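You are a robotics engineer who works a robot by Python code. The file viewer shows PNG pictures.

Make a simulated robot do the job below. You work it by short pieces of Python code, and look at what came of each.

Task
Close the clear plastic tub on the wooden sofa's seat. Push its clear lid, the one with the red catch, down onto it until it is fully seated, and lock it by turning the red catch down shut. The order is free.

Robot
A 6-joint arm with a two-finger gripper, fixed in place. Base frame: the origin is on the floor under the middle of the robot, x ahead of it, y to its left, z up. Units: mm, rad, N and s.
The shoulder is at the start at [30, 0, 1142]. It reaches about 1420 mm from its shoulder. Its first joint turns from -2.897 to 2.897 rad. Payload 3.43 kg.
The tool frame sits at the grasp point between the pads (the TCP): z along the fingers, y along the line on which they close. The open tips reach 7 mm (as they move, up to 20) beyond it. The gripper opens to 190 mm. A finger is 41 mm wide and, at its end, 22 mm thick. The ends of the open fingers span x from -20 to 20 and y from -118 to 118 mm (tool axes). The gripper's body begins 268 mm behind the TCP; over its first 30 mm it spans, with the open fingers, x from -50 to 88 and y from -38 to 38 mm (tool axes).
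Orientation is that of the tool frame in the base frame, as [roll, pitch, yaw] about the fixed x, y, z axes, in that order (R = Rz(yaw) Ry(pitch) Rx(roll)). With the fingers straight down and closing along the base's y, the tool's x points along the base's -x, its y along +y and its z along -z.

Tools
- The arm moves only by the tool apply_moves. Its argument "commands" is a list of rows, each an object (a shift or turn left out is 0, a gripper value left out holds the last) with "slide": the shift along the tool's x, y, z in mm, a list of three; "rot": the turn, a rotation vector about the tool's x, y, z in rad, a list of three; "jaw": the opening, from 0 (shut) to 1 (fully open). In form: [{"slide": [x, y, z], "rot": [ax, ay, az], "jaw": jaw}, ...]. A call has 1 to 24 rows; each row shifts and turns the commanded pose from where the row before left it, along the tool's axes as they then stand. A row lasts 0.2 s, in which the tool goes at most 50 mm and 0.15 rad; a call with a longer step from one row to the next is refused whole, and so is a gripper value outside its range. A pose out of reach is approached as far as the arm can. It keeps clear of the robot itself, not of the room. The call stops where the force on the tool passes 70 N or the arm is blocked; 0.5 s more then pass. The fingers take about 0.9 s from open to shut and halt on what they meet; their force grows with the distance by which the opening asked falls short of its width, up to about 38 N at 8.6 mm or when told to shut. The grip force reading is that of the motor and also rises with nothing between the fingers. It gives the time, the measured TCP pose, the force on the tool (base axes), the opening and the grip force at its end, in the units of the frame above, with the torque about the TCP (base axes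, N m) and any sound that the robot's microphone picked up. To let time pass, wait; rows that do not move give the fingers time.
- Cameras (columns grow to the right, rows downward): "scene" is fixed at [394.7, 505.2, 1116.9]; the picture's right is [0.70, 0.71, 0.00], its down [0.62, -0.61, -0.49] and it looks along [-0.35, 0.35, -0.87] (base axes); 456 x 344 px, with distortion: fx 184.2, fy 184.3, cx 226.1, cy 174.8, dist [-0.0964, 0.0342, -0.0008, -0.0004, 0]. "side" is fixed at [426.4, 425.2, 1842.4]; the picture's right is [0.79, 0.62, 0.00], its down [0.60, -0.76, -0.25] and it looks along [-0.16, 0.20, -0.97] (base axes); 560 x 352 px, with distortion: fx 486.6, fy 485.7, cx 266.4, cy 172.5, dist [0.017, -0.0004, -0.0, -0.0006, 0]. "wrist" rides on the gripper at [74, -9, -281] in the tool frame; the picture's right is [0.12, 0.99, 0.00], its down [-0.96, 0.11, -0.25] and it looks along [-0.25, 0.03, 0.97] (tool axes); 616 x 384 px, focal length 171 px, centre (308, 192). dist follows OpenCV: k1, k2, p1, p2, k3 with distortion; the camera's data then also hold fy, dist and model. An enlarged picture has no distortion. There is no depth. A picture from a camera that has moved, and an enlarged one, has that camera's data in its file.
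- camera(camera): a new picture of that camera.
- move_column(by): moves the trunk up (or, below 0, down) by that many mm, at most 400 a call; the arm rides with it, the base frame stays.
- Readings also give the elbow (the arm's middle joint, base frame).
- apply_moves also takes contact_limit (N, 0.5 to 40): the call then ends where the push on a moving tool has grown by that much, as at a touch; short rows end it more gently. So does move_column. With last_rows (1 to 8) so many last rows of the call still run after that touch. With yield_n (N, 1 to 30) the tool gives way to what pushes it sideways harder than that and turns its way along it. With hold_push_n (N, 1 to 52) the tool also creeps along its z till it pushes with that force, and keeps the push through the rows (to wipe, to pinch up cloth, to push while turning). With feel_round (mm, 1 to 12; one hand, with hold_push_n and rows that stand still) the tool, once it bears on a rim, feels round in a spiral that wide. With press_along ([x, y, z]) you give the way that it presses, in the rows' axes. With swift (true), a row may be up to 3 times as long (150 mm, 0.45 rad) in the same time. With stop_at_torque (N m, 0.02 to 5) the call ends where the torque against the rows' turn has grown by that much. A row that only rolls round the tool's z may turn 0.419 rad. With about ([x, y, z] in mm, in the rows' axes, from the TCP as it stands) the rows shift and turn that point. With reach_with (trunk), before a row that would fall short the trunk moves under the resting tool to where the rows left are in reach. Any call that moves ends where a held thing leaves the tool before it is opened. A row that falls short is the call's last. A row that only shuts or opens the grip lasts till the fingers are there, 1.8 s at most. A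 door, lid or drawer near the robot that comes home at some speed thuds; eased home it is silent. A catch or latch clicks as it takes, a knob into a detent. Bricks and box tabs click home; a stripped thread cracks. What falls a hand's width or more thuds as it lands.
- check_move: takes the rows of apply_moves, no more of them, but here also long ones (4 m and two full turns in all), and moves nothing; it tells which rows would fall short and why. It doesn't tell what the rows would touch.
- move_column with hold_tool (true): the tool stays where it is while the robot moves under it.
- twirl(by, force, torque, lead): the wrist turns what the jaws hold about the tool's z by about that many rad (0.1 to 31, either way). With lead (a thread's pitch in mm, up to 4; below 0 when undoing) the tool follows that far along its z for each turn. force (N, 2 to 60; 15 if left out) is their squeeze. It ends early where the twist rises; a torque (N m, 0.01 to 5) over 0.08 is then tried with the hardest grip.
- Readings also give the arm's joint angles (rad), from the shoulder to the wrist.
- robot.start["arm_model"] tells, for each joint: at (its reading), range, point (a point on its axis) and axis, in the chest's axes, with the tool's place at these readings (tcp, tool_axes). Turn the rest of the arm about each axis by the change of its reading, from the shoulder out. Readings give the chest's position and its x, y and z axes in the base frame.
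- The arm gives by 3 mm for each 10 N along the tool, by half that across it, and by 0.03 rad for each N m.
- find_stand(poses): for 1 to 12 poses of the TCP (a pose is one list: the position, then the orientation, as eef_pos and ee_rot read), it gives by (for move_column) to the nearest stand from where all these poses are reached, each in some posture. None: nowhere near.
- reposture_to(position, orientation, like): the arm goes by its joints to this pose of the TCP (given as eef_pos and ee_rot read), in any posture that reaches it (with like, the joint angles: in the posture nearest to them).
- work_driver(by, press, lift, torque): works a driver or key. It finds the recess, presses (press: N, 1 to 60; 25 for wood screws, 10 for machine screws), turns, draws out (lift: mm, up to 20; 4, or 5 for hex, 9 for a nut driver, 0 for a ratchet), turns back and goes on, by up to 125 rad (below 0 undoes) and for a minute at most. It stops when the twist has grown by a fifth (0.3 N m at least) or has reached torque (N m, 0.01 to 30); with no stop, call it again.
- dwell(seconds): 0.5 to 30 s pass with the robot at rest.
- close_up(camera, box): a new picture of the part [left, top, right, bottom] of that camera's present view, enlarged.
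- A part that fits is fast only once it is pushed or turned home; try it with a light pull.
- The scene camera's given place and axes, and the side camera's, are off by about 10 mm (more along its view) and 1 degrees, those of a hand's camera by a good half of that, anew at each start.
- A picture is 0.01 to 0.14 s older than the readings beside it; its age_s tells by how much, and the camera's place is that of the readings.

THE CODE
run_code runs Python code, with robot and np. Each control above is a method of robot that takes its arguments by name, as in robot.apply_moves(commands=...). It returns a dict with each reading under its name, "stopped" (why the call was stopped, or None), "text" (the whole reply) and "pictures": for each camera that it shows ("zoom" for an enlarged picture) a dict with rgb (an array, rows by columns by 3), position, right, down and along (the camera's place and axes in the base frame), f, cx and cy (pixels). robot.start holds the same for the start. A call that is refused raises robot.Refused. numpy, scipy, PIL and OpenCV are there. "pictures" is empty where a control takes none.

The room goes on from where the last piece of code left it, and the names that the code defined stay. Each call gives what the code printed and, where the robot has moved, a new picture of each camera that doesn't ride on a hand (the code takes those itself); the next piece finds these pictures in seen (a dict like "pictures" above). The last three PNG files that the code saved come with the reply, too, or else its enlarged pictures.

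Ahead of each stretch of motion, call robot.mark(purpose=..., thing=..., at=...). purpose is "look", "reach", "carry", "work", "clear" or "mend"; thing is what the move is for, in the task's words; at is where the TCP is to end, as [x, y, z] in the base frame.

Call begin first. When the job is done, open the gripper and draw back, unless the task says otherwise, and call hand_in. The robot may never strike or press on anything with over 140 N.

Request:
begin()

```text
The code runs in /workdir/runs/start0.
clock: 0.0
eef_pos: [-231.0, 692.3, 764.0]
ee_rot: [3.141, -0.001, -3.14]
contact_force: [0.1, -0.4, 0.4]
moment: [0.04, 0.01, 0.03]
width: 190.1
grip_force: 0.1
joint angles: [-1.93, 0.819, 0.0, 1.684, 0.0, 0.641, 1.93]
elbow: [-126.3, 418.1, 1499.5]
trunk travel left (down, up): [-119.0, 321.0]
chest position: [-0.2, -0.1, 1140.4]
chest axes: [[1.0, 0.0003, 0.0003], [-0.0003, 1.0, -0.0002], [-0.0003, 0.0002, 1.0]]
at 0 s; pictures: scene, side
```

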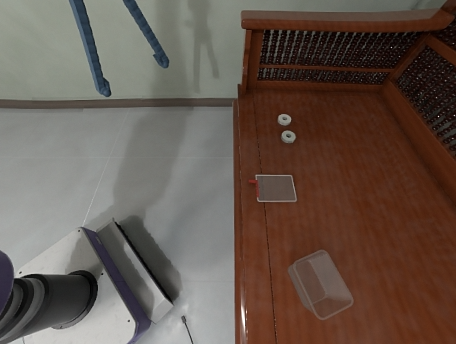

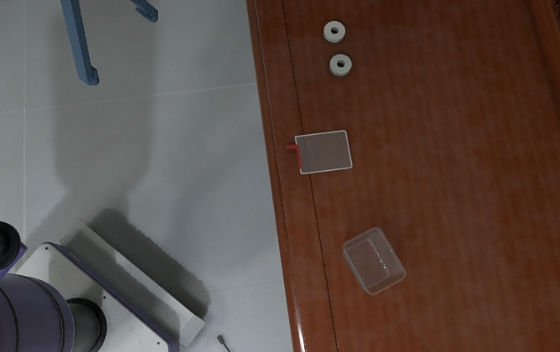

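```python
from PIL import Image
import cv2
print({k:v for k,v in robot.start.items() if k not in('pictures',)})
for k,p in robot.start['pictures'].items():
    print(k,{a:b for a,b in p.items() if a!='rgb'})
Z={}
for n,(c,b) in {'s_lid':('side',[275,115,365,185]),'s_tub':('side',[325,215,425,305]),'c_lid':('scene',[240,162,310,215])}.items():
    r=robot.close_up(camera=c,box=b)
    Z[n]=r['pictures']['zoom']
    print(n,Z[n]['rgb'].shape,{a:b for a,b in Z[n].items() if a!='rgb'})
```

```text
{'stopped': None, 'text': 'clock: 0.0\neef_pos: [-231.0, 692.3, 764.0]\nee_rot: [3.141, -0.001, -3.14]\ncontact_force: [0.1, -0.4, 0.4]\nmoment: [0.04, 0.01, 0.03]\nwidth: 190.1\ngrip_force: 0.1\njoint angles: [-1.93, 0.819, 0.0, 1.684, 0.0, 0.641, 1.93]\nelbow: [-126.3, 418.1, 1499.5]\ntrunk travel left (down, up): [-119.0, 321.0]\nchest position: [-0.2, -0.1, 1140.4]\nchest axes: [[1.0, 0.0003, 0.0003], [-0.0003, 1.0, -0.0002], [-0.0003, 0.0002, 1.0]]', 'clock': 0.0, 'eef_pos': [-231.0, 692.3, 764.0], 'ee_rot': [3.141, -0.001, -3.14], 'contact_force': [0.1, -0.4, 0.4], 'moment': [0.04, 0.01, 0.03], 'width': 190.1, 'grip_force': 0.1, 'joint angles': [-1.93, 0.819, 0.0, 1.684, 0.0, 0.641, 1.93], 'elbow': [-126.3, 418.1, 1499.5], 'trunk travel left (down, up)': [-119.0, 321.0], 'chest position': [-0.2, -0.1, 1140.4], 'chest axes': [[1.0, 0.0003, 0.0003], [-0.0003, 1.0, -0.0002], [-0.0003, 0.0002, 1.0]], 'arm_model': {'at': [-1.93016, 0.81769, 0.0, 1.68389, 0.0, 0.64001, 1.92964], 'range': [[-2.86234, 2.86234], [-1.46608, 2.05949], [0.0, 0.0], [0.03491, 2.56563], [-2.86234, 2.86234], [-2.00713, 2.00713], [-3.00197, 3.00197]], 'point': [[30.2, -0.2, -176.5], [30.3, -0.2, 1.5], [-13.6, 116.6, 118.5], [-126.7, 417.9, 358.6], [-168.4, 528.6, 275.1], [-229.8, 692.1, 40.6], [-229.8, 692.1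, -29.4]], 'axis': [[-0.0003, 0.0002, -1.0], [-0.9361, -0.3517, 0.0002], [0.0, 0.0, 0.0], [-0.9361, -0.3517, 0.0002], [-0.2102, 0.5591, -0.802], [-0.9361, -0.3518, 0.0002], [-0.0002, 0.0001, -1.0]], 'slides': [False, False, False, False, False, False, False], 'tcp': [-229.9, 692.1, -374.4], 'tool_axes': [[-1.0, -0.0006, 0.0002], [-0.0006, 1.0, 0.0001], [-0.0002, 0.0001, -1.0]]}}
scene {'position': array([ 394.7,  505.2, 1116.9]), 'right': array([0.7015, 0.7126, 0.    ]), 'down': array([ 0.6195, -0.6099, -0.4942]), 'along': array([-0.3522,  0.3467, -0.8694]), 'f': 184.2, 'cx': 226.1, 'cy': 174.8, 'fy': 184.3, 'dist': array([-0.0964,  0.0342, -0.0008, -0.0004,  0.    ]), 'model': 'radial', 'age_s': 0.119}
wrist {'position': array([-306. ,  683.4, 1043.8]), 'right': array([-1.205e-01,  9.927e-01, -1.000e-04]), 'down': array([0.9618, 0.1167, 0.2474]), 'along': array([ 0.2457,  0.0298, -0.9689]), 'f': 171.4, 'cx': 308.0, 'cy': 192.0, 'age_s': 0.039}
side {'position': array([ 426.4,  425.2, 1842.4]), 'right': array([0.7867, 0.6173, 0.    ]), 'down': array([ 0.597 , -0.7609, -0.2544]), 'along': array([-0.157 ,  0.2001, -0.9671]), 'f': 486.6, 'cx': 266.4, 'cy': 172.5, 'fy': 485.7, 'dist': array([ 0.017 , -0.0004, -0.    , -0.0006,  0.    ]), 'model': 'radial', 'age_s': 0.068}
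s_lid (350, 560, 3) {'position': array([ 426.4,  425.2, 1842.4]), 'right': array([0.7867, 0.6173, 0.    ]), 'down': array([ 0.597 , -0.7609, -0.2544]), 'along': array([-0.157 ,  0.2001, -0.9671]), 'f': 2427.4, 'cx': 12.6, 'cy': 287.2, 'age_s': 0.068}
s_tub (350, 560, 3) {'position': array([ 426.4,  425.2, 1842.4]), 'right': array([0.7867, 0.6173, 0.    ]), 'down': array([ 0.597 , -0.7609, -0.2544]), 'along': array([-0.157 ,  0.2001, -0.9671]), 'f': 1892.3, 'cx': -141.9, 'cy': -165.5, 'age_s': 0.068}
c_lid (347, 456, 3) {'position': array([ 394.7,  505.2, 1116.9]), 'right': array([0.7015, 0.7126, 0.    ]), 'down': array([ 0.6195, -0.6099, -0.4942]), 'along': array([-0.3522,  0.3467, -0.8694]), 'f': 1165.5, 'cx': -88.2, 'cy': 84.4, 'age_s': 0.119}
at 0 s; pictures: 002_zoom.png, 003_zoom.png, 004_zoom.png
```

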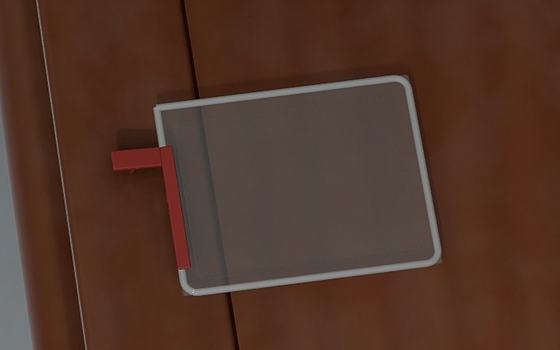

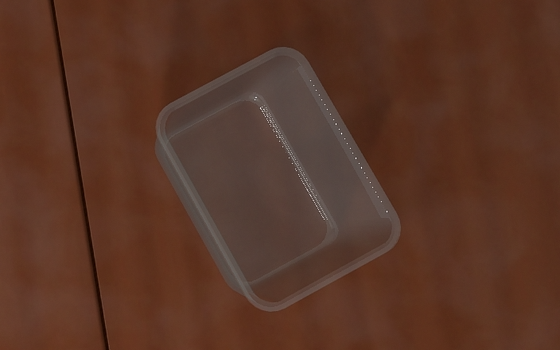

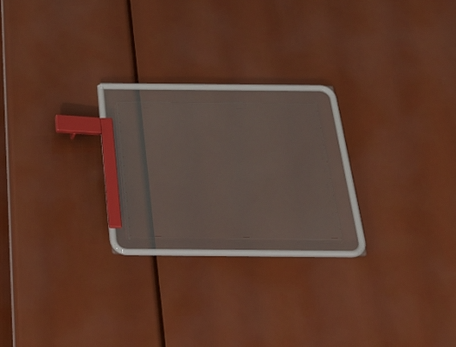

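```python
def zoom(n,c,b,scale=2):
    r=robot.close_up(camera=c,box=b)
    Z[n]=r['pictures']['zoom']
    im=Image.fromarray(Z[n]['rgb'])
    im=im.resize((im.width*scale,im.height*scale),Image.BICUBIC); im.save(n+'.png')
    print(n,Z[n]['rgb'].shape,{a:b for a,b in Z[n].items() if a in('f','cx','cy')})
zoom('c_catch','scene',[242,170,274,202])
zoom('s_catch','side',[280,135,320,180])
zoom('c_tub','scene',[275,243,370,325])
```

```text
c_catch (347, 456, 3) {'f': 1983.8, 'cx': -118.0, 'cy': 51.4}
s_catch (350, 560, 3) {'f': 3774.0, 'cx': 19.5, 'cy': 291.4}
c_tub (347, 456, 3) {'f': 693.8, 'cx': -157.6, 'cy': -262.0}
at 0 s; pictures: c_catch.png, s_catch.png, c_tub.png
```

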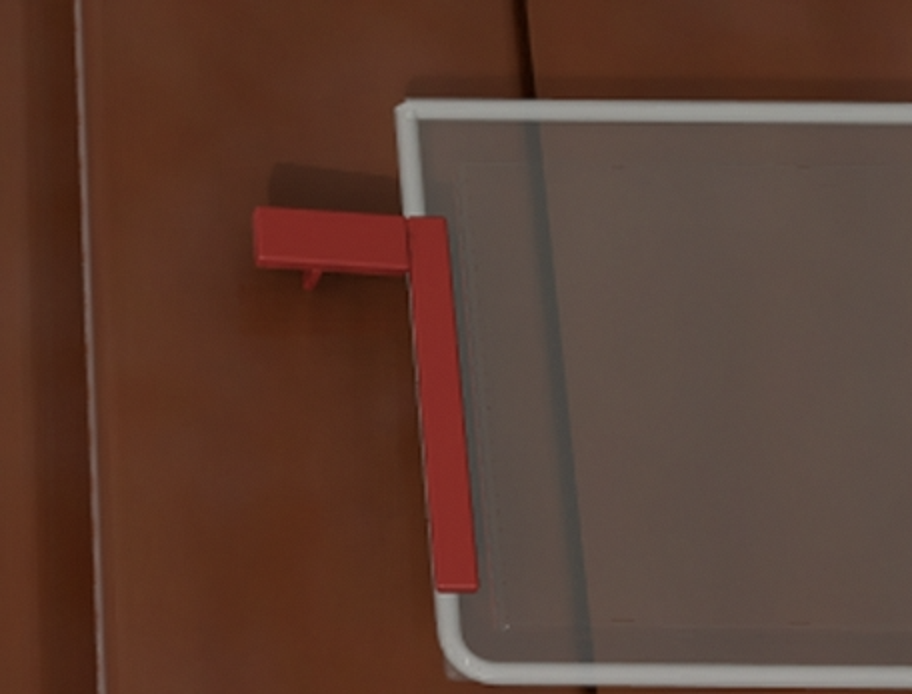

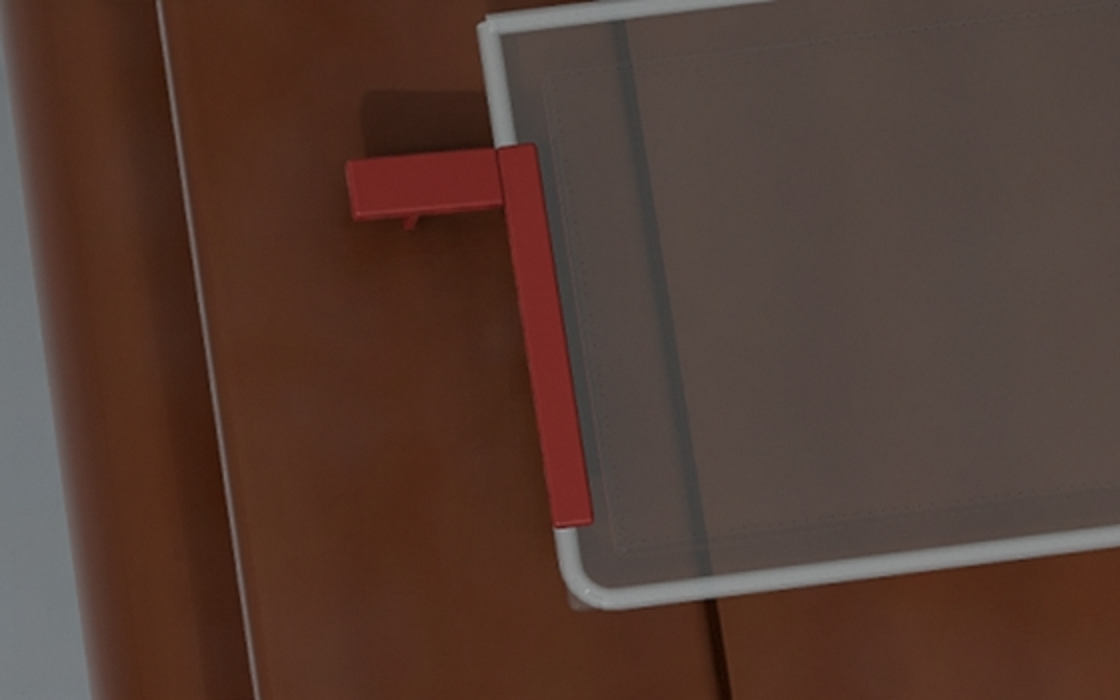

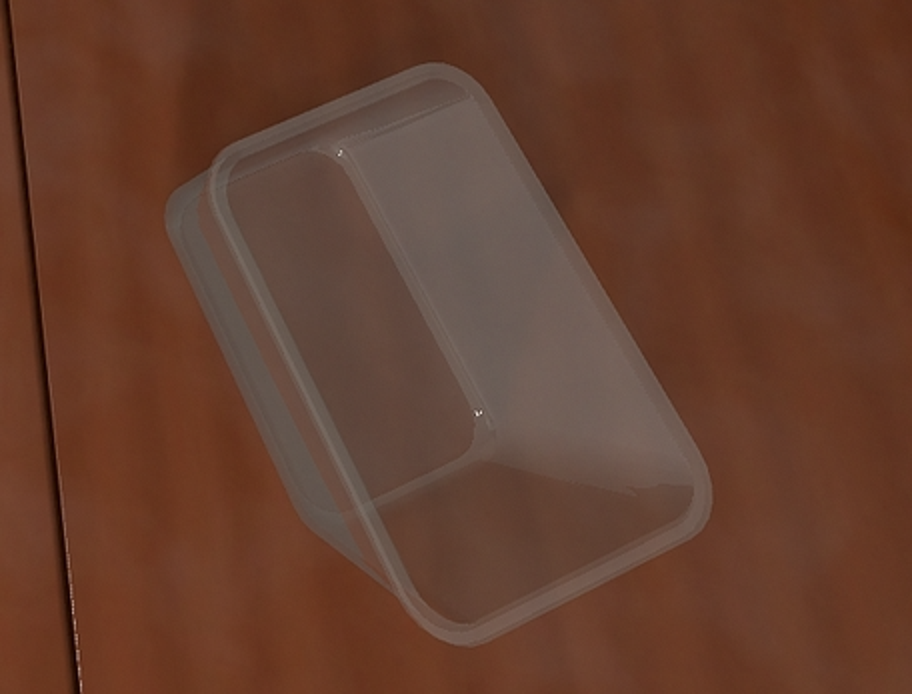

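```python
def ray(p,u,v):
    x=(u-p['cx'])/p['f']; y=(v-p['cy'])/p.get('fy',p['f'])
    if 'dist' in p:
        pts=cv2.undistortPoints(np.array([[[x,y]]],float),np.eye(3),np.array(p['dist'],float)); x,y=pts[0,0]
    d=np.array(p['right'])*x+np.array(p['down'])*y+np.array(p['along'])
    return np.array(p['position'],float), d/np.linalg.norm(d)
def tri(*rays):
    A=np.zeros((3,3));b=np.zeros(3)
    for o,d in rays:
        M=np.eye(3)-np.outer(d,d);A+=M;b+=M@o
    X=np.linalg.solve(A,b)
    return X,[np.linalg.norm((np.eye(3)-np.outer(d,d))@(X-o)) for o,d in rays]
def onz(p,u,v,z):
    o,d=ray(p,u,v); return o+d*(z-o[2])/d[2]
def proj(p,X):
    q=np.array(X,float)-p['position']; zz=q@p['along']
    return np.array([p['cx']+p['f']*(q@p['right'])/zz,p['cy']+p['f']*(q@p['down'])/zz])
np.set_printoptions(precision=1,suppress=True)
h=lambda a:(a+0.5)/2-0.5
pairs={'flap tip a':((255,208),(347,162)),'flap tip b':((258,264),(355,217)),'bar a1':((410,217),(498,147)),'bar a2':((444,217),(534,144)),'bar b1':((438,587),(556,524)),'bar b2':((477,587),(592,521)),'hook':((308,288),(408,229)),'lid corner':((398,101),(480,17))}
for n,(a,b) in pairs.items():
    print(n,*tri(ray(Z['c_catch'],h(a[0]),h(a[1])),ray(Z['s_catch'],h(b[0]),h(b[1]))))
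for n,(a,b) in {'c1':((98,84),(154,105)),'c2':((333,86),(408,74)),'c3':((367,256),(442,263)),'c4':((112,254),(184,296))}.items():
    print(n,*tri(ray(Z['c_lid'],*a),ray(Z['s_lid'],*b)))
for n,(a,b) in {'t1':((455,67),(292,48)),'t2':((706,528),(399,243)),'t3':((445,642),(261,309)),'t4':((213,162),(158,116))}.items():
    print(n,*tri(ray(Z['c_tub'],h(a[0]),h(a[1])),ray(Z['s_tub'],*b)))
w=robot.camera(camera='wrist')['pictures']['wrist']
Image.fromarray(w['rgb']).resize((1232,768),Image.BICUBIC).save('w.png')
Image.fromarray(robot.start['pictures']['scene']['rgb']).resize((456*3,344*3),Image.BICUBIC).save('sc.png')
```

```text
flap tip a [199.4 821.3 444.1] [np.float64(6.188692730709608), np.float64(6.188692730709513)]
flap tip b [207.  814.2 440.9] [np.float64(6.214802251663999), np.float64(6.214802251664045)]
bar a1 [221.3 841.1 444.7] [np.float64(6.406267669469414), np.float64(6.406267669469429)]
bar a2 [226.4 845.3 446.1] [np.float64(6.1153650505021515), np.float64(6.115365050502128)]
bar b1 [276.4 785.1 451.1] [np.float64(5.7642877146286935), np.float64(5.7642877146287255)]
bar b2 [281.9 788.7 454.7] [np.float64(5.75435327857707), np.float64(5.754353278577106)]
hook [215.9 819.7 435.8] [np.float64(6.107737058773191), np.float64(6.107737058773211)]
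lid corner [201.1 862.5 437.6] [np.float64(6.313981392228597), np.float64(6.313981392228584)]
c1 [200.9 862.8 436.9] [np.float64(6.4570533744436975), np.float64(6.457053374443515)]
c2 [313.2 967.1 450.4] [np.float64(6.563254535380707), np.float64(6.563254535380701)]
c3 [398.1 876.7 465. ] [np.float64(5.713247251395083), np.float64(5.713247251395199)]
c4 [288.8 773.8 448.2] [np.float64(5.600813330753096), np.float64(5.600813330753046)]
t1 [543.5 748.6 576.3] [np.float64(2.488116274868059), np.float64(2.4881162748680583)]
t2 [672.  687.  570.8] [np.float64(2.448168628901946), np.float64(2.448168628902127)]
t3 [620.8 596.6 591.1] [np.float64(0.5483381596708818), np.float64(0.548338159670828)]
t4 [496.8 653.  599.3] [np.float64(0.8677898120554859), np.float64(0.867789812055721)]
at 0 s; pictures: w.png, sc.png
```

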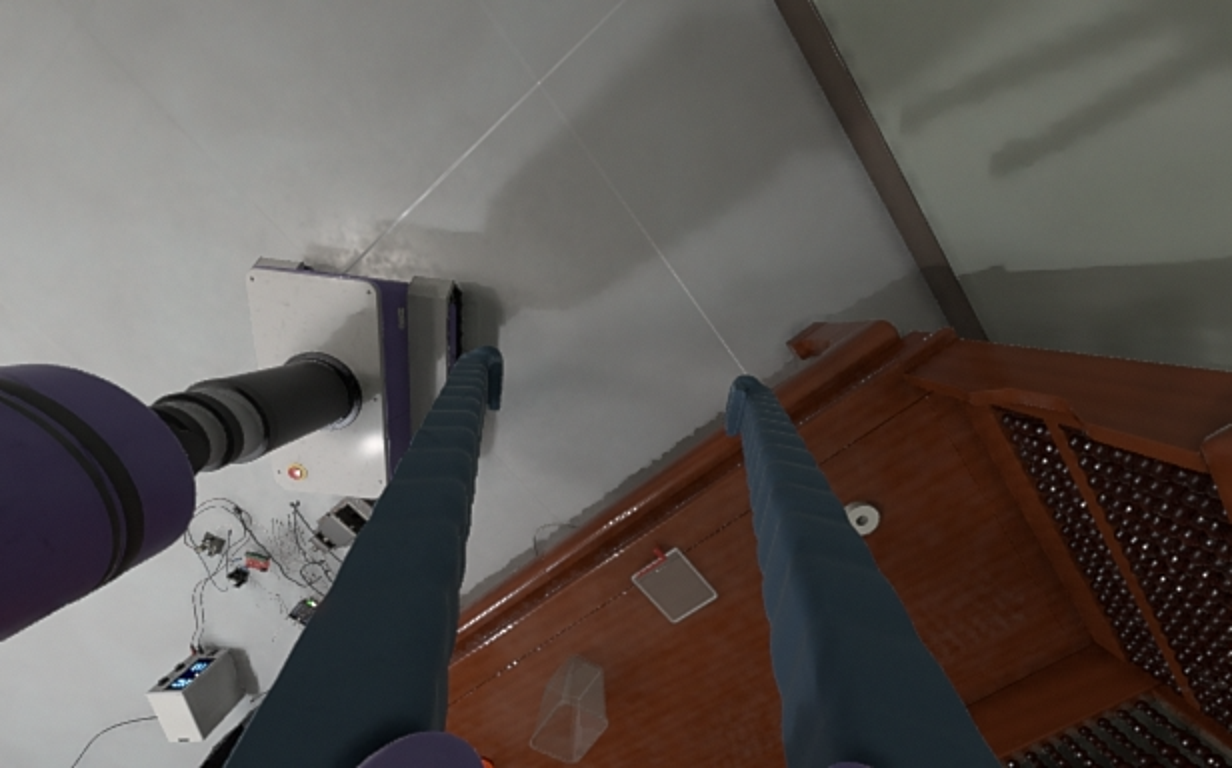

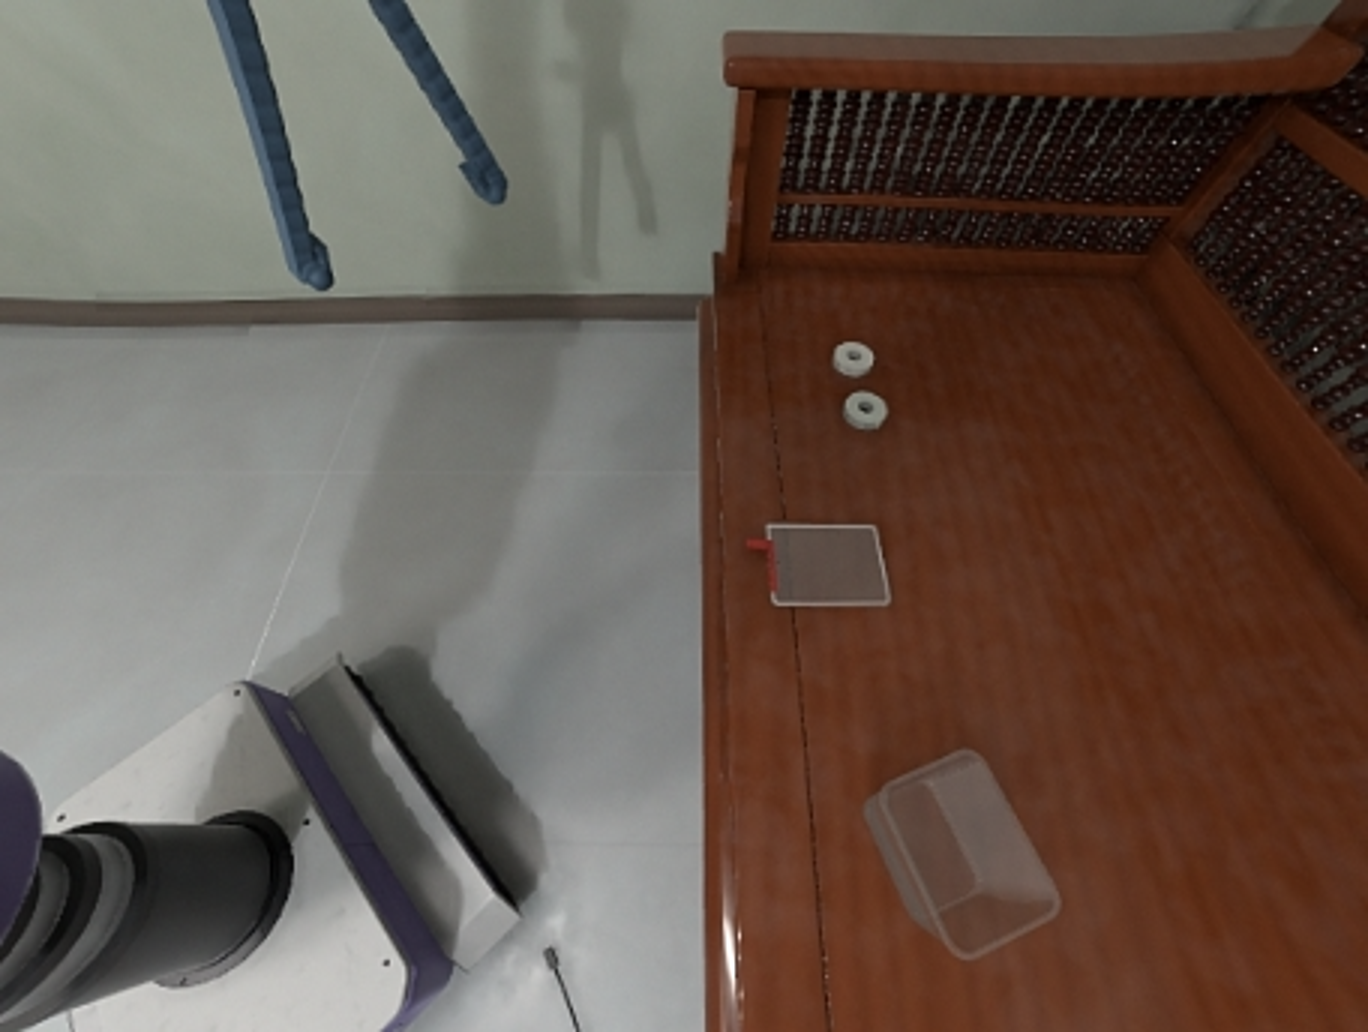

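```python
zoom('w_lid','wrist',[308,266,368,316])
zoom('w_tub','wrist',[254,322,314,384])
zoom('w_catch','wrist',[316,266,346,292])
```

```text
w_lid (384, 616, 3) {'f': 1316.7, 'cx': 77.6, 'cy': -568.3}
w_tub (384, 616, 3) {'f': 1061.9, 'cx': 456.6, 'cy': -805.2}
w_catch (384, 616, 3) {'f': 2532.1, 'cx': -31.7, 'cy': -1092.9}
at 0 s; pictures: w_lid.png, w_tub.png, w_catch.png
```

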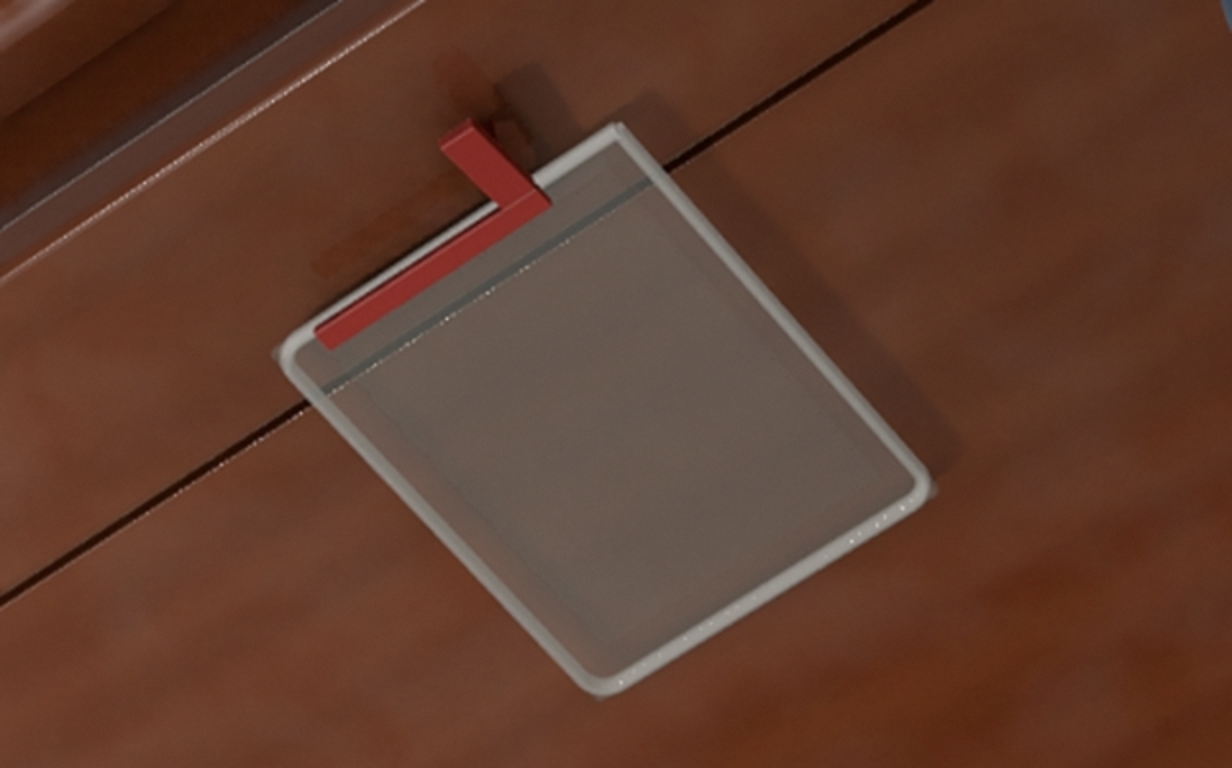

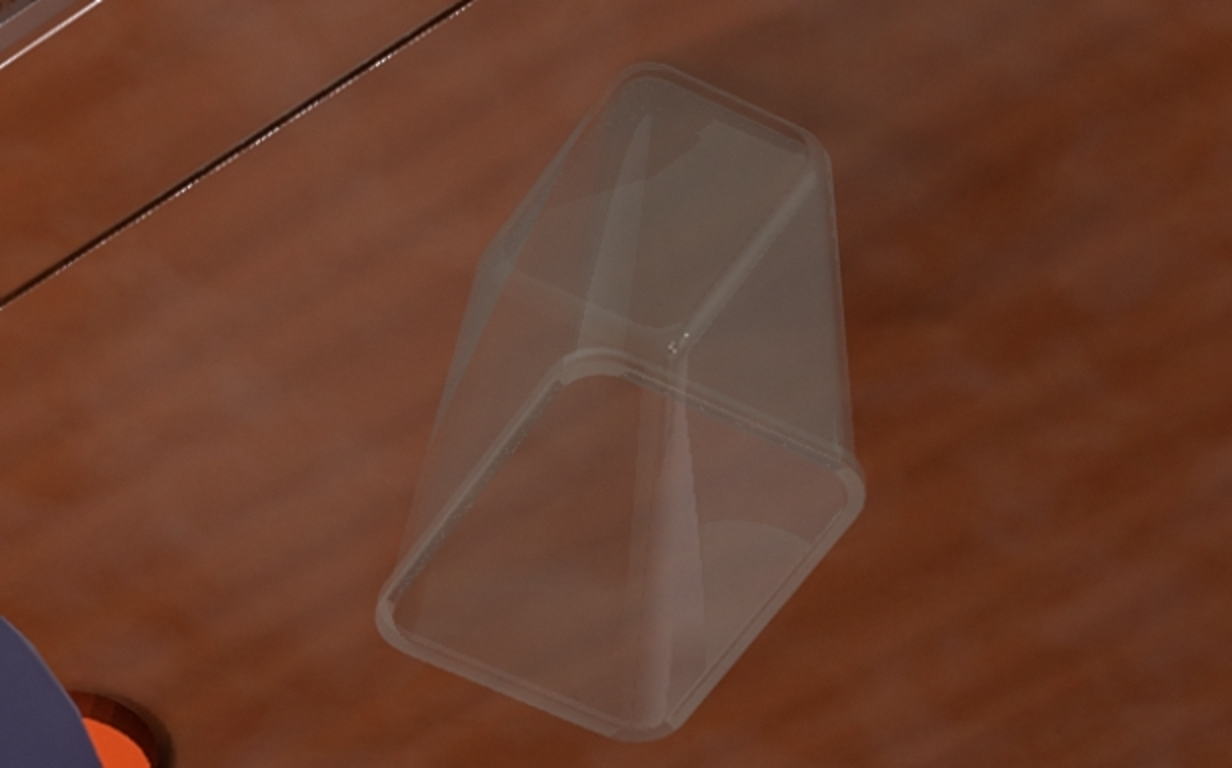

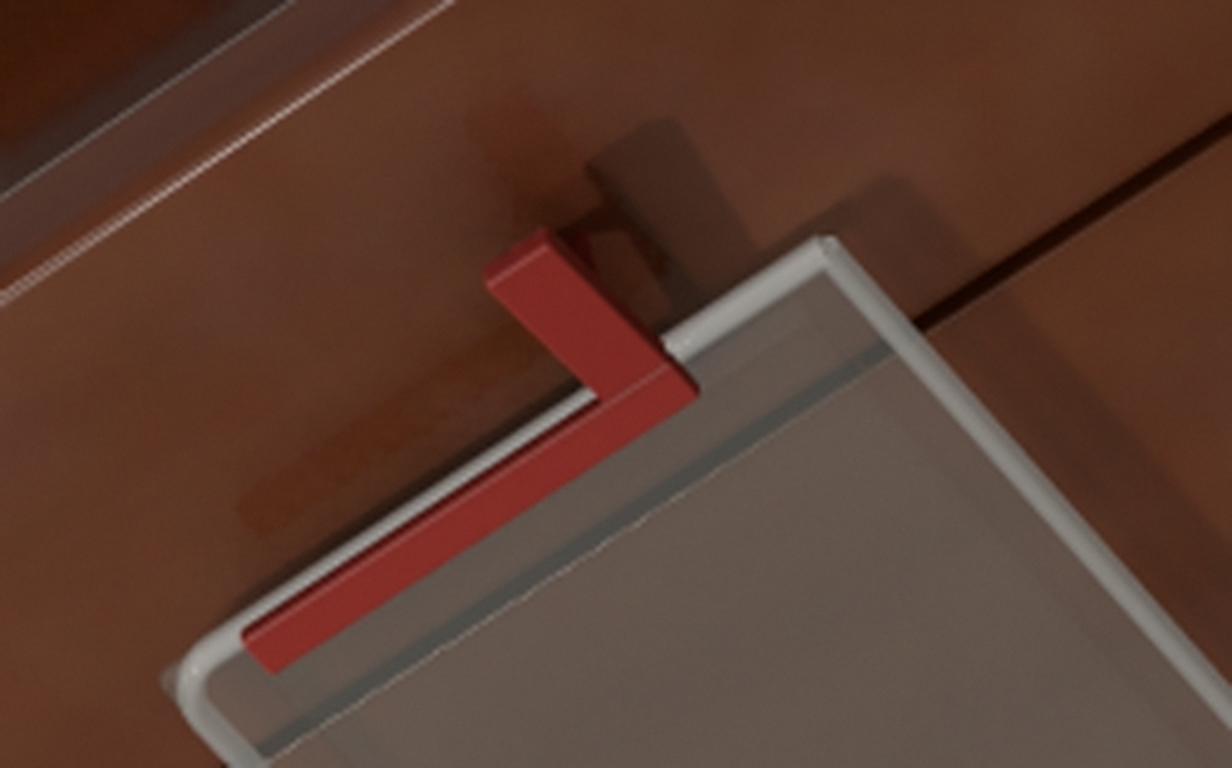

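```python
zoom('w_base','wrist',[115,120,245,255])
zoom('c_base','scene',[10,205,200,344])
zoom('s_base','side',[0,205,240,352])
```

```text
w_base (384, 616, 3) {'f': 487.7, 'cx': 672.1, 'cy': 204.8}
c_base (347, 456, 3) {'f': 409.8, 'cx': 514.2, 'cy': -62.6}
s_base (350, 560, 3) {'f': 1142.4, 'cx': 621.6, 'cy': -73.8}
at 0 s; pictures: w_base.png, c_base.png, s_base.png
```

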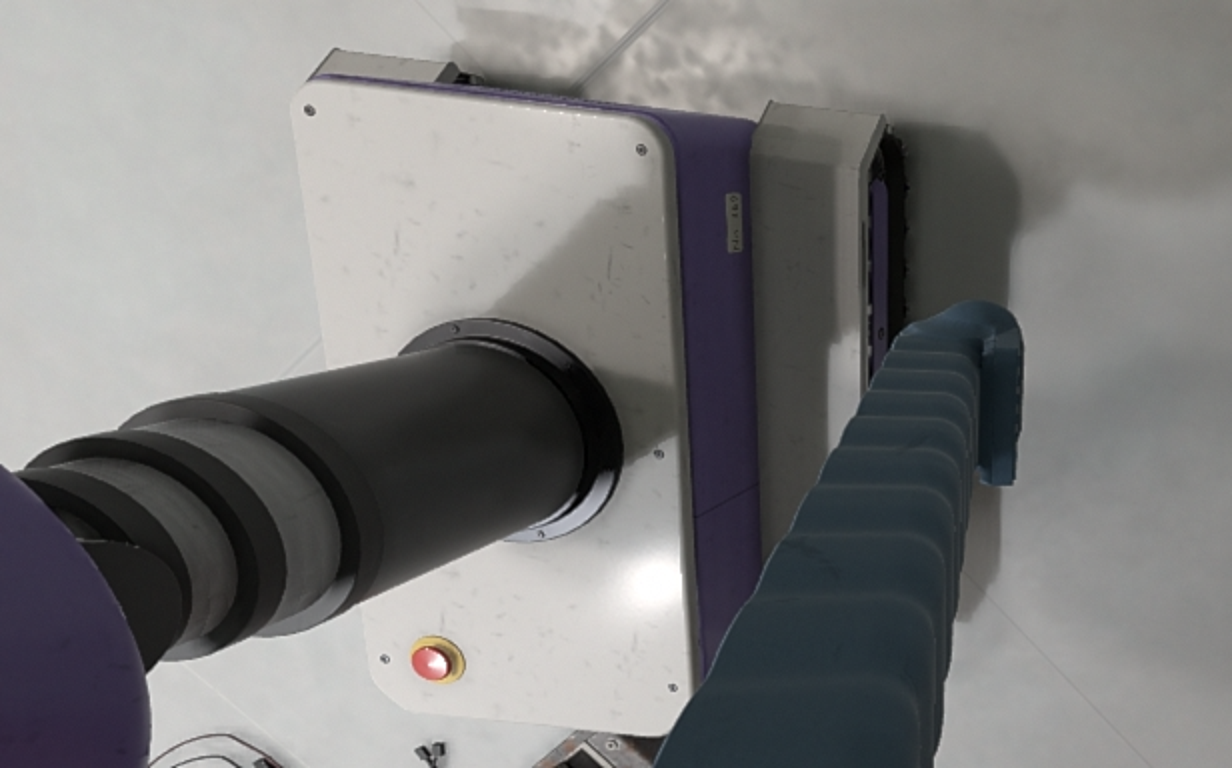

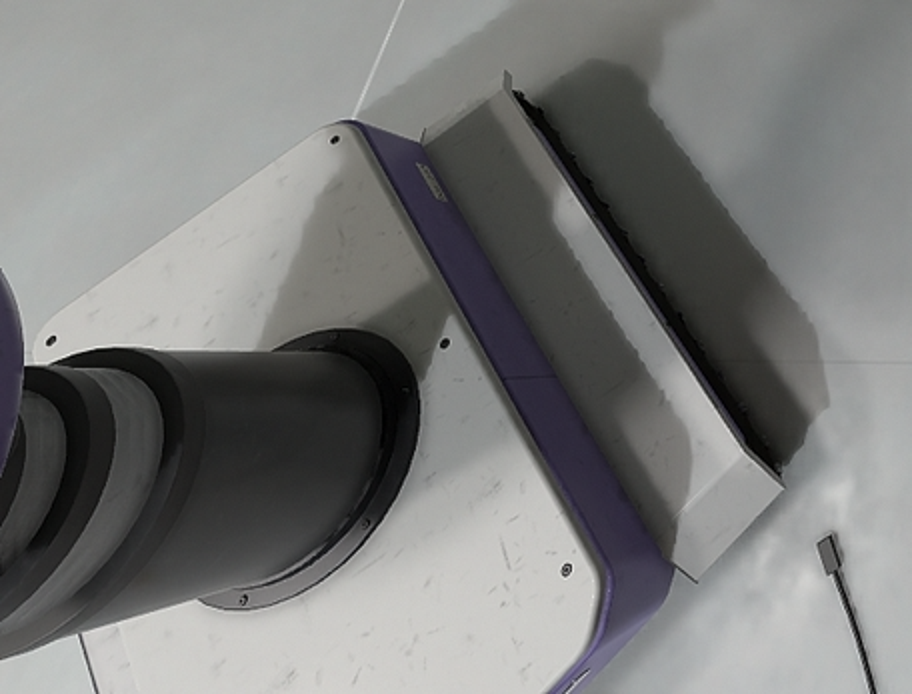

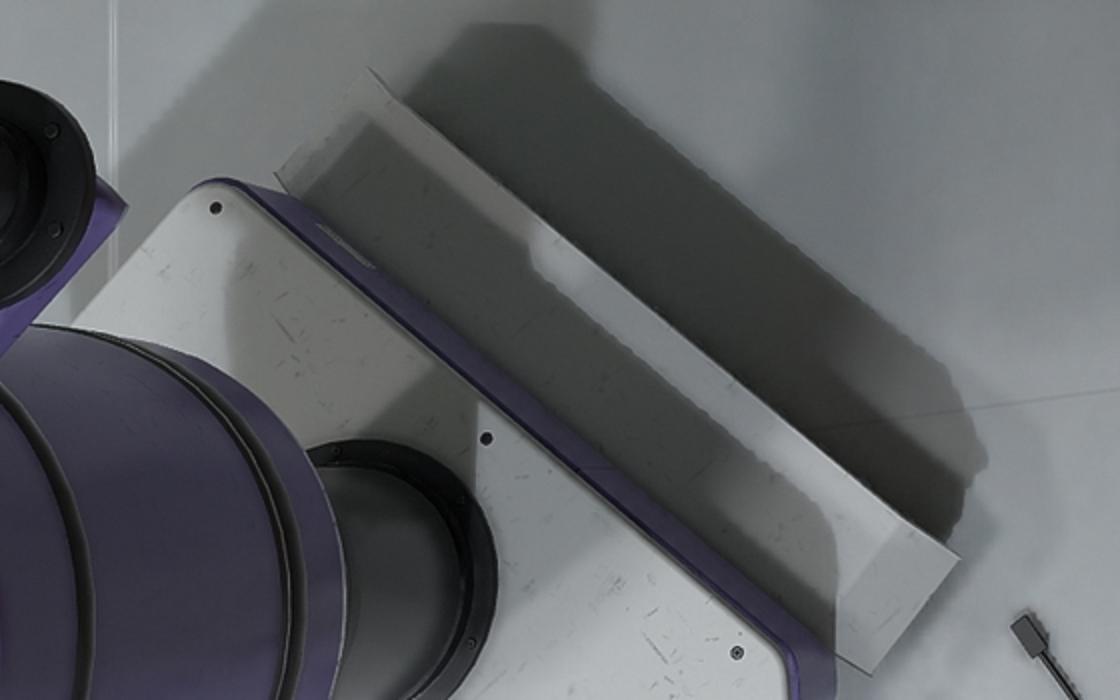

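```python
zoom('w_tape','wrist',[410,240,460,280])
zoom('c_tape','scene',[262,106,312,150])
zoom('s_tape','side',[305,12,375,85])
```

```text
w_tape (384, 616, 3) {'f': 1645.9, 'cx': -911.2, 'cy': -460.8}
c_tape (347, 456, 3) {'f': 1387.5, 'cx': -242.1, 'cy': 534.3}
s_tape (350, 560, 3) {'f': 2335.5, 'cx': -73.1, 'cy': 770.2}
at 0 s; pictures: w_tape.png, c_tape.png, s_tape.png
```

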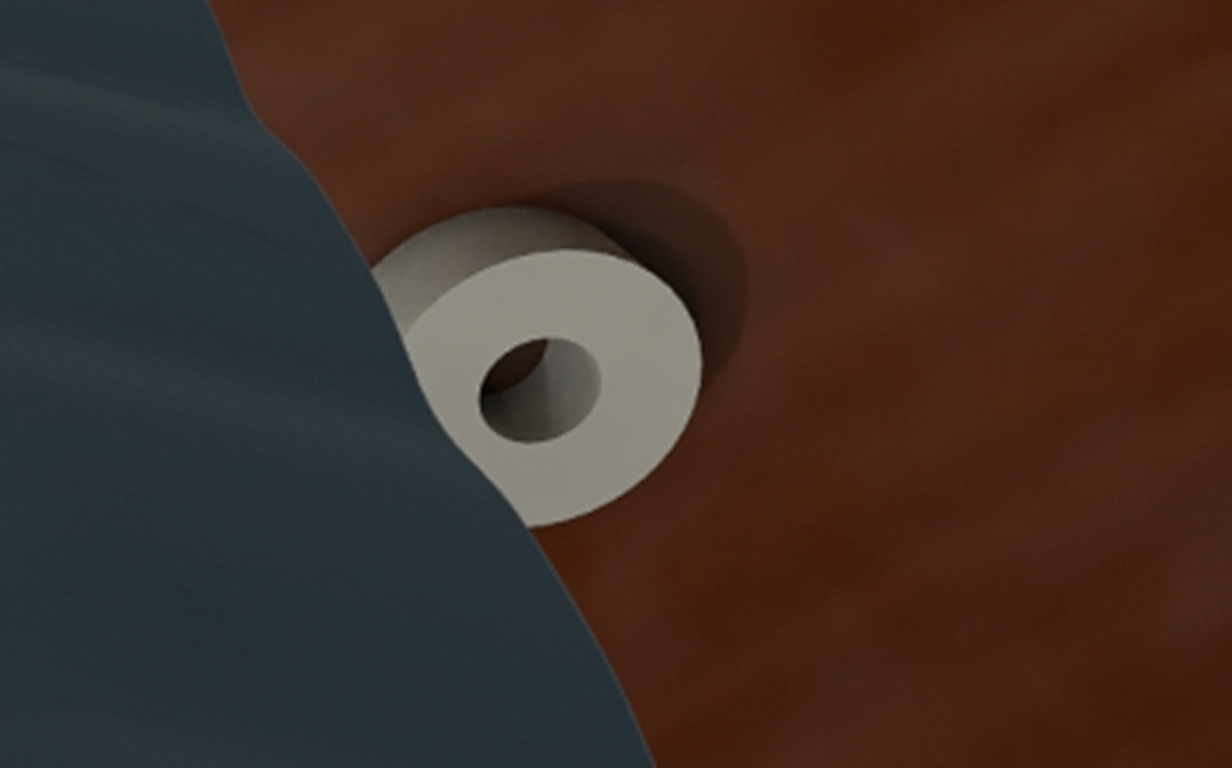

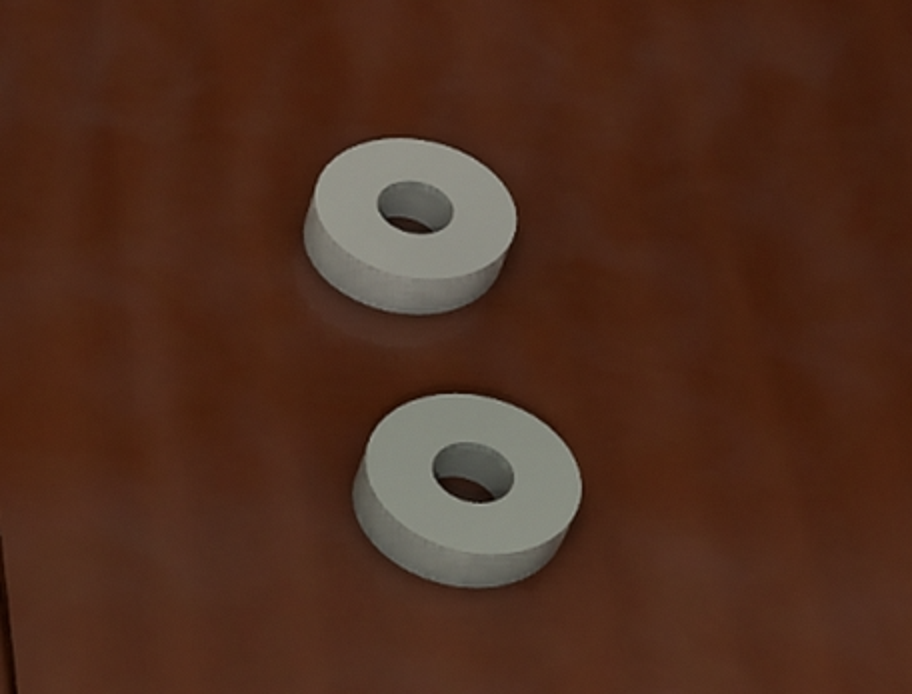

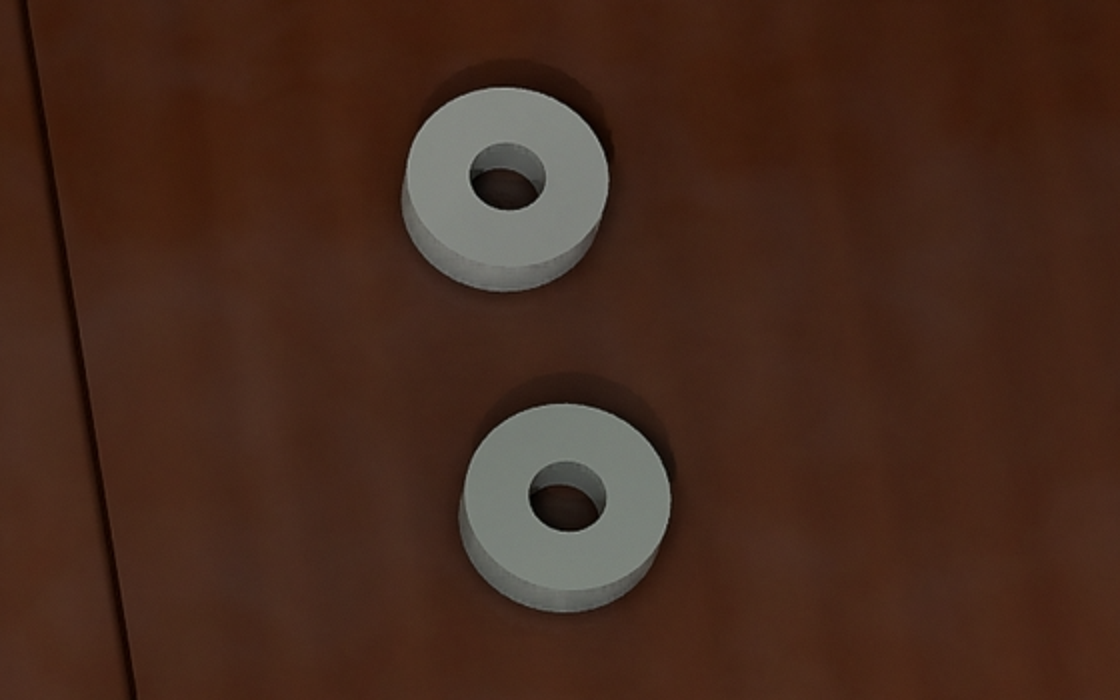

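```python
from scipy.optimize import least_squares
from scipy.spatial.transform import Rotation as Rot
def camname(n): return {'c':'scene','s':'side','w':'wrist'}[n[0]]
CAL={'scene':np.zeros(6),'side':np.zeros(6),'wrist':np.zeros(6)}
def cor(n,cal=None):
    cal=cal or CAL
    p=dict(Z[n]); d=cal[camname(n)]
    Rm=np.array([p['right'],p['down'],p['along']]).T
    U,_,Vt=np.linalg.svd(Rm); Rm=U@Vt
    p['position']=np.array(p['position'])+Rm@d[:3]
    R2=Rm@Rot.from_rotvec(d[3:]).as_matrix()
    p['right'],p['down'],p['along']=R2.T
    return p
# observations in 2x pictures
OBS=[]
def add(n,s=2,**kw):
    for k,(u,v) in kw.items(): OBS.append((n,k,(u+.5)/s,(v+.5)/s))
add('w_base',sA=(641,149),sB=(658.5,454),sC=(672.5,688),sD=(309,110),sE=(385,659))
add('c_base',sA=(334.5,140),sB=(444.5,343),sC=(566.5,569.5),sD=(50.5,341))
add('s_base',sA=(215.5,208),sB=(486.5,438.5),sC=(737,652.5))
add('w_tape',tp1=(540,390)); add('c_tape',tp1=(415,207),tp2=(473,472)); add('s_tape',tp1=(507.5,176),tp2=(567,496))
add('c_catch',fa=(256,208),fb=(259,264),a1=(410,217),a2=(444,217),b1=(438,587),b2=(477,587))
add('s_catch',fa=(347,162),fb=(355,217),a1=(498,147),a2=(534,144),b1=(556,524),b2=(592,521))
add('w_catch',fa=(552,243),fb=(489,286),a1=(668,363),a2=(697,394),b1=(243,638),b2=(273,676))
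add('w_lid',k2=(939,491),k3=(601,701),k4=(272,355))
add('c_lid',s=1,k2=(333,86),k3=(367,256),k4=(112,254))
add('s_lid',s=1,k2=(408,74),k3=(442,263),k4=(184,296))
def bundle(extra=None,verbose=True):
    global CAL,PT
    names=sorted({o[1] for o in OBS})
    X0=[]
    for k in names:
        rs=[ray(cor(o[0]),o[2],o[3]) for o in OBS if o[1]==k]
        X0.append(tri(*rs)[0] if len(rs)>1 else rs[0][0]+rs[0][1]*900)
    def unpack(x):
        return {'scene':x[:6],'side':x[6:12],'wrist':x[12:18]},dict(zip(names,x[18:].reshape(-1,3)))
    def res(x):
        cal,P=unpack(x); r=[]; cc={n:cor(n,cal) for n in {o[0] for o in OBS}}
        for n,k,u,v in OBS:
            r+=list((proj(cc[n],P[k])-[u,v])/0.7)
        for c,s in (('scene',1),('side',1),('wrist',.55)):
            r+=list(cal[c][:3]/(np.array([7,7,12])*s))+list(cal[c][3:]/(0.012*s))
        r+=[(P['sA'][1]-P['sC'][1]),(P['sA'][1]-P['sB'][1]),(P['sA'][0]-P['sD'][0]),P['sC'][0]-P['sE'][0],P['sD'][1]-P['sE'][1],(P['sA'][1]+P['sD'][1])]+[P[k][2]-P['sA'][2] for k in('sB','sC','sD','sE')]
        r+=[(P['tp1'][2]-P['tp2'][2])/1,(P['k2'][2]-P['k3'][2])/1,(P['k4'][2]-P['k3'][2])/1,(P['a1'][2]-P['b1'][2])/.5]
        if extra: r+=extra(P)
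        return np.array(r)
    x0=np.concatenate([CAL['scene'],CAL['side'],CAL['wrist'],np.ravel(X0)])
    s=least_squares(res,x0,x_scale='jac',loss='soft_l1',f_scale=2)
    CAL,PT=unpack(s.x)
    if verbose:
        print('cost',s.cost)
        for c in CAL: print(c,CAL[c][:3],np.degrees(CAL[c][3:]).round(2).tolist())
        for k in names: print(k,PT[k])
        r=res(s.x)
        print([(o[0],o[1],r[2*i:2*i+2].round(1).tolist()) for i,o in enumerate(OBS) if np.abs(r[2*i:2*i+2]).max()>2])
bundle()
for n,(a,b,c) in {'t1':((455,67),(292,48),(864,487)),'t2':((706,528),(399,243),(648,741)),'t3':((445,642),(261,309),(378,625)),'t4':((213,162),(158,116),(590,348))}.items():
    print(n,*tri(ray(cor('c_tub'),a[0]/2,a[1]/2),ray(cor('s_tub'),*b),ray(cor('w_tub'),c[0]/2,c[1]/2)))
```

```text
cost 19.159925226995192
scene [-3.4 -0.7 11.5] [0.56, -0.03, -0.13]
side [ 4.7 -3.8  2.6] [0.22, 0.05, 0.53]
wrist [-0.2  1.  -1.6] [-0.08, 0.15, 0.23]
a1 [213.8 852.9 432.9]
a2 [218.6 857.8 432.9]
b1 [268.2 798.4 432.7]
b2 [273.4 803.2 433.6]
fa [192.7 831.9 436.5]
fb [200.9 823.9 436.3]
k2 [306.1 985.2 428.8]
k3 [392.2 899.5 428.8]
k4 [280.9 787.7 428.8]
sA [-246.7  128.8  239.1]
sB [  8.6 128.9 239.2]
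sC [234.2 128.8 239.3]
sD [-246.7 -128.9  239.1]
sE [ 234.4 -128.9  239.3]
tp1 [  80.2 1241.3  433.5]
tp2 [ 165.3 1156.3  433.5]
[('c_catch', 'fb', [0.6, -2.2]), ('w_catch', 'fb', [-2.0, -0.6]), ('w_catch', 'a1', [2.1, 0.3])]
t1 [544.4 768.9 533.4] [np.float64(0.641873289161982), np.float64(0.5504513064607627), np.float64(0.16938177263963455)]
t2 [677.9 704.7 530.2] [np.float64(2.976850079034684), np.float64(0.6749823637420374), np.float64(3.4717589691919897)]
t3 [628.6 611.5 533.6] [np.float64(1.7089887075991452), np.float64(1.326656958329499), np.float64(0.5282917674174336)]
t4 [498.3 674.5 530.2] [np.float64(1.3071936804431254), np.float64(0.3218302966357486), np.float64(1.545295697328733)]
at 0 s; pictures: none, as the robot has not moved
```

```python
zoom('c_fing','scene',[80,30,185,105])
zoom('s_fing','side',[50,0,175,95])
def Rdown(yaw):  # yaw 0: tool y along base +y
    return Rot.from_euler('z',yaw).as_matrix()@np.diag([-1.,1,-1])
def eul(R): return Rot.from_matrix(R).as_euler('xyz').tolist()
print(robot.find_stand(poses=[[293,886,430]+eul(Rdown(.787)),[293,886,600]+eul(Rdown(.787)),[587,690,535]+eul(Rdown(-.448)),[587,690,520]+eul(Rdown(1.12))])['text'])
```

```text
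c_fing (347, 456, 3) {'f': 733.9, 'cx': 622.3, 'cy': 622.7}
s_fing (350, 560, 3) {'f': 1792.2, 'cx': 844.4, 'cy': 634.5}
by: -100.0
at 0 s; pictures: scene, side, c_fing.png, s_fing.png
```

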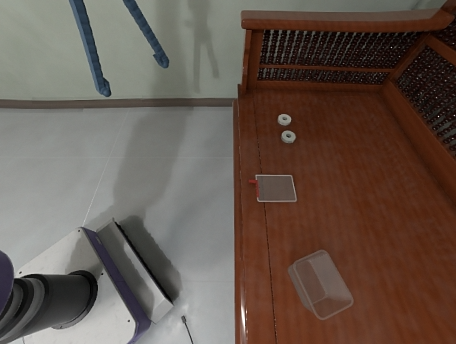

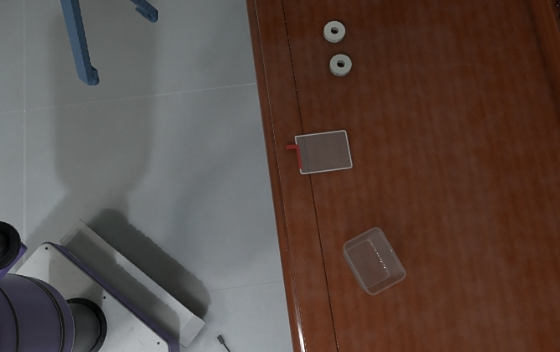

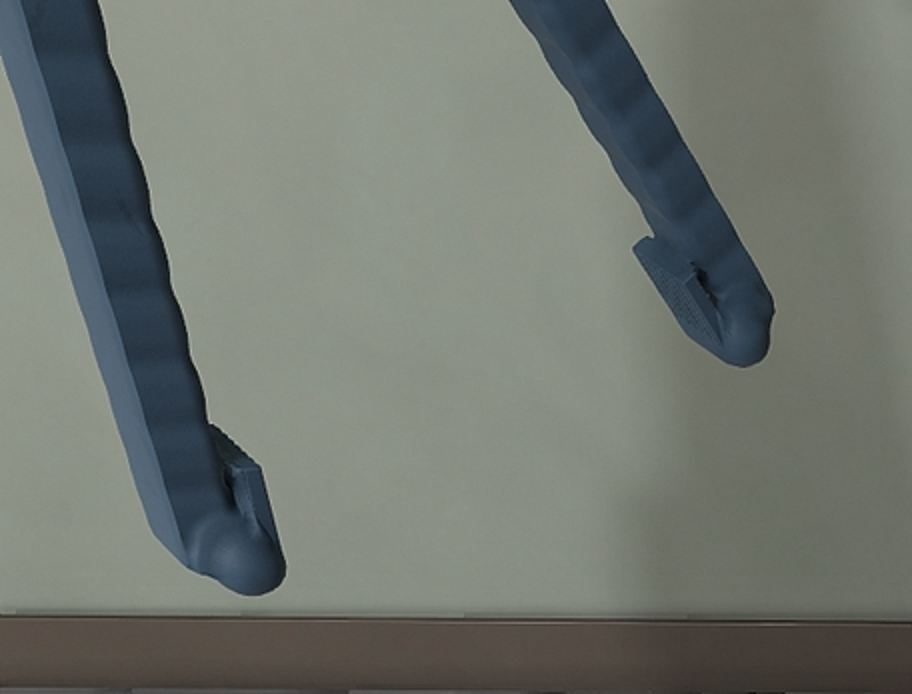

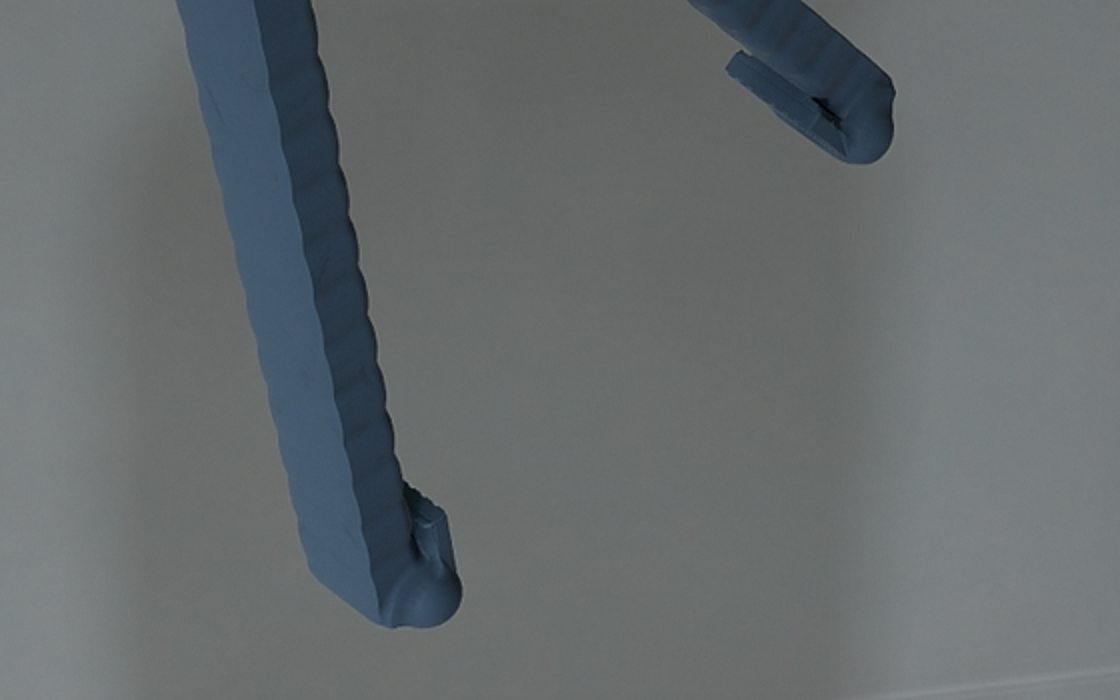

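```python
ST=dict(robot.start)
def pose(r=None):
    r=r or ST
    return np.array(r['eef_pos'],float),Rot.from_euler('xyz',r['ee_rot']).as_matrix()
def rows_from(poses,start=None):
    p,R=start or pose(); rows=[]
    for q in poses:
        p2,R2=np.array(q[0],float),q[1]
        row={'slide':(R.T@(p2-p)).tolist(),'rot':Rot.from_matrix(R.T@R2).as_rotvec().tolist()}
        if len(q)>2 and q[2] is not None: row['jaw']=float(q[2])
        rows.append(row); p,R=p2,R2
    return rows
seq=[([293,886,520],Rdown(.787)),([293,886,425],Rdown(.787)),([293,886,600],Rdown(.787)),([587,690,600],Rdown(-.448)),([587,690,535],Rdown(-.448)),([587,690,520],Rdown(1.12))]
print(robot.check_move(commands=rows_from(seq))['text'])
for q in seq: print(robot.find_stand(poses=[list(q[0])+eul(q[1])])['text'])
```

```text
would fall short: row 1, 2, 3, 4, 5, 6 (row 1: the arm would meet the robot's body; short by 606.0 mm and 0.785 rad; another posture of the arm reaches the last pose; with reach_with the robot looks for a place from which the rows are in reach)
by: -100.0
by: -100.0
by: 0.0
by: -100.0
by: -100.0
by: -100.0
at 0 s; pictures: scene, side
```

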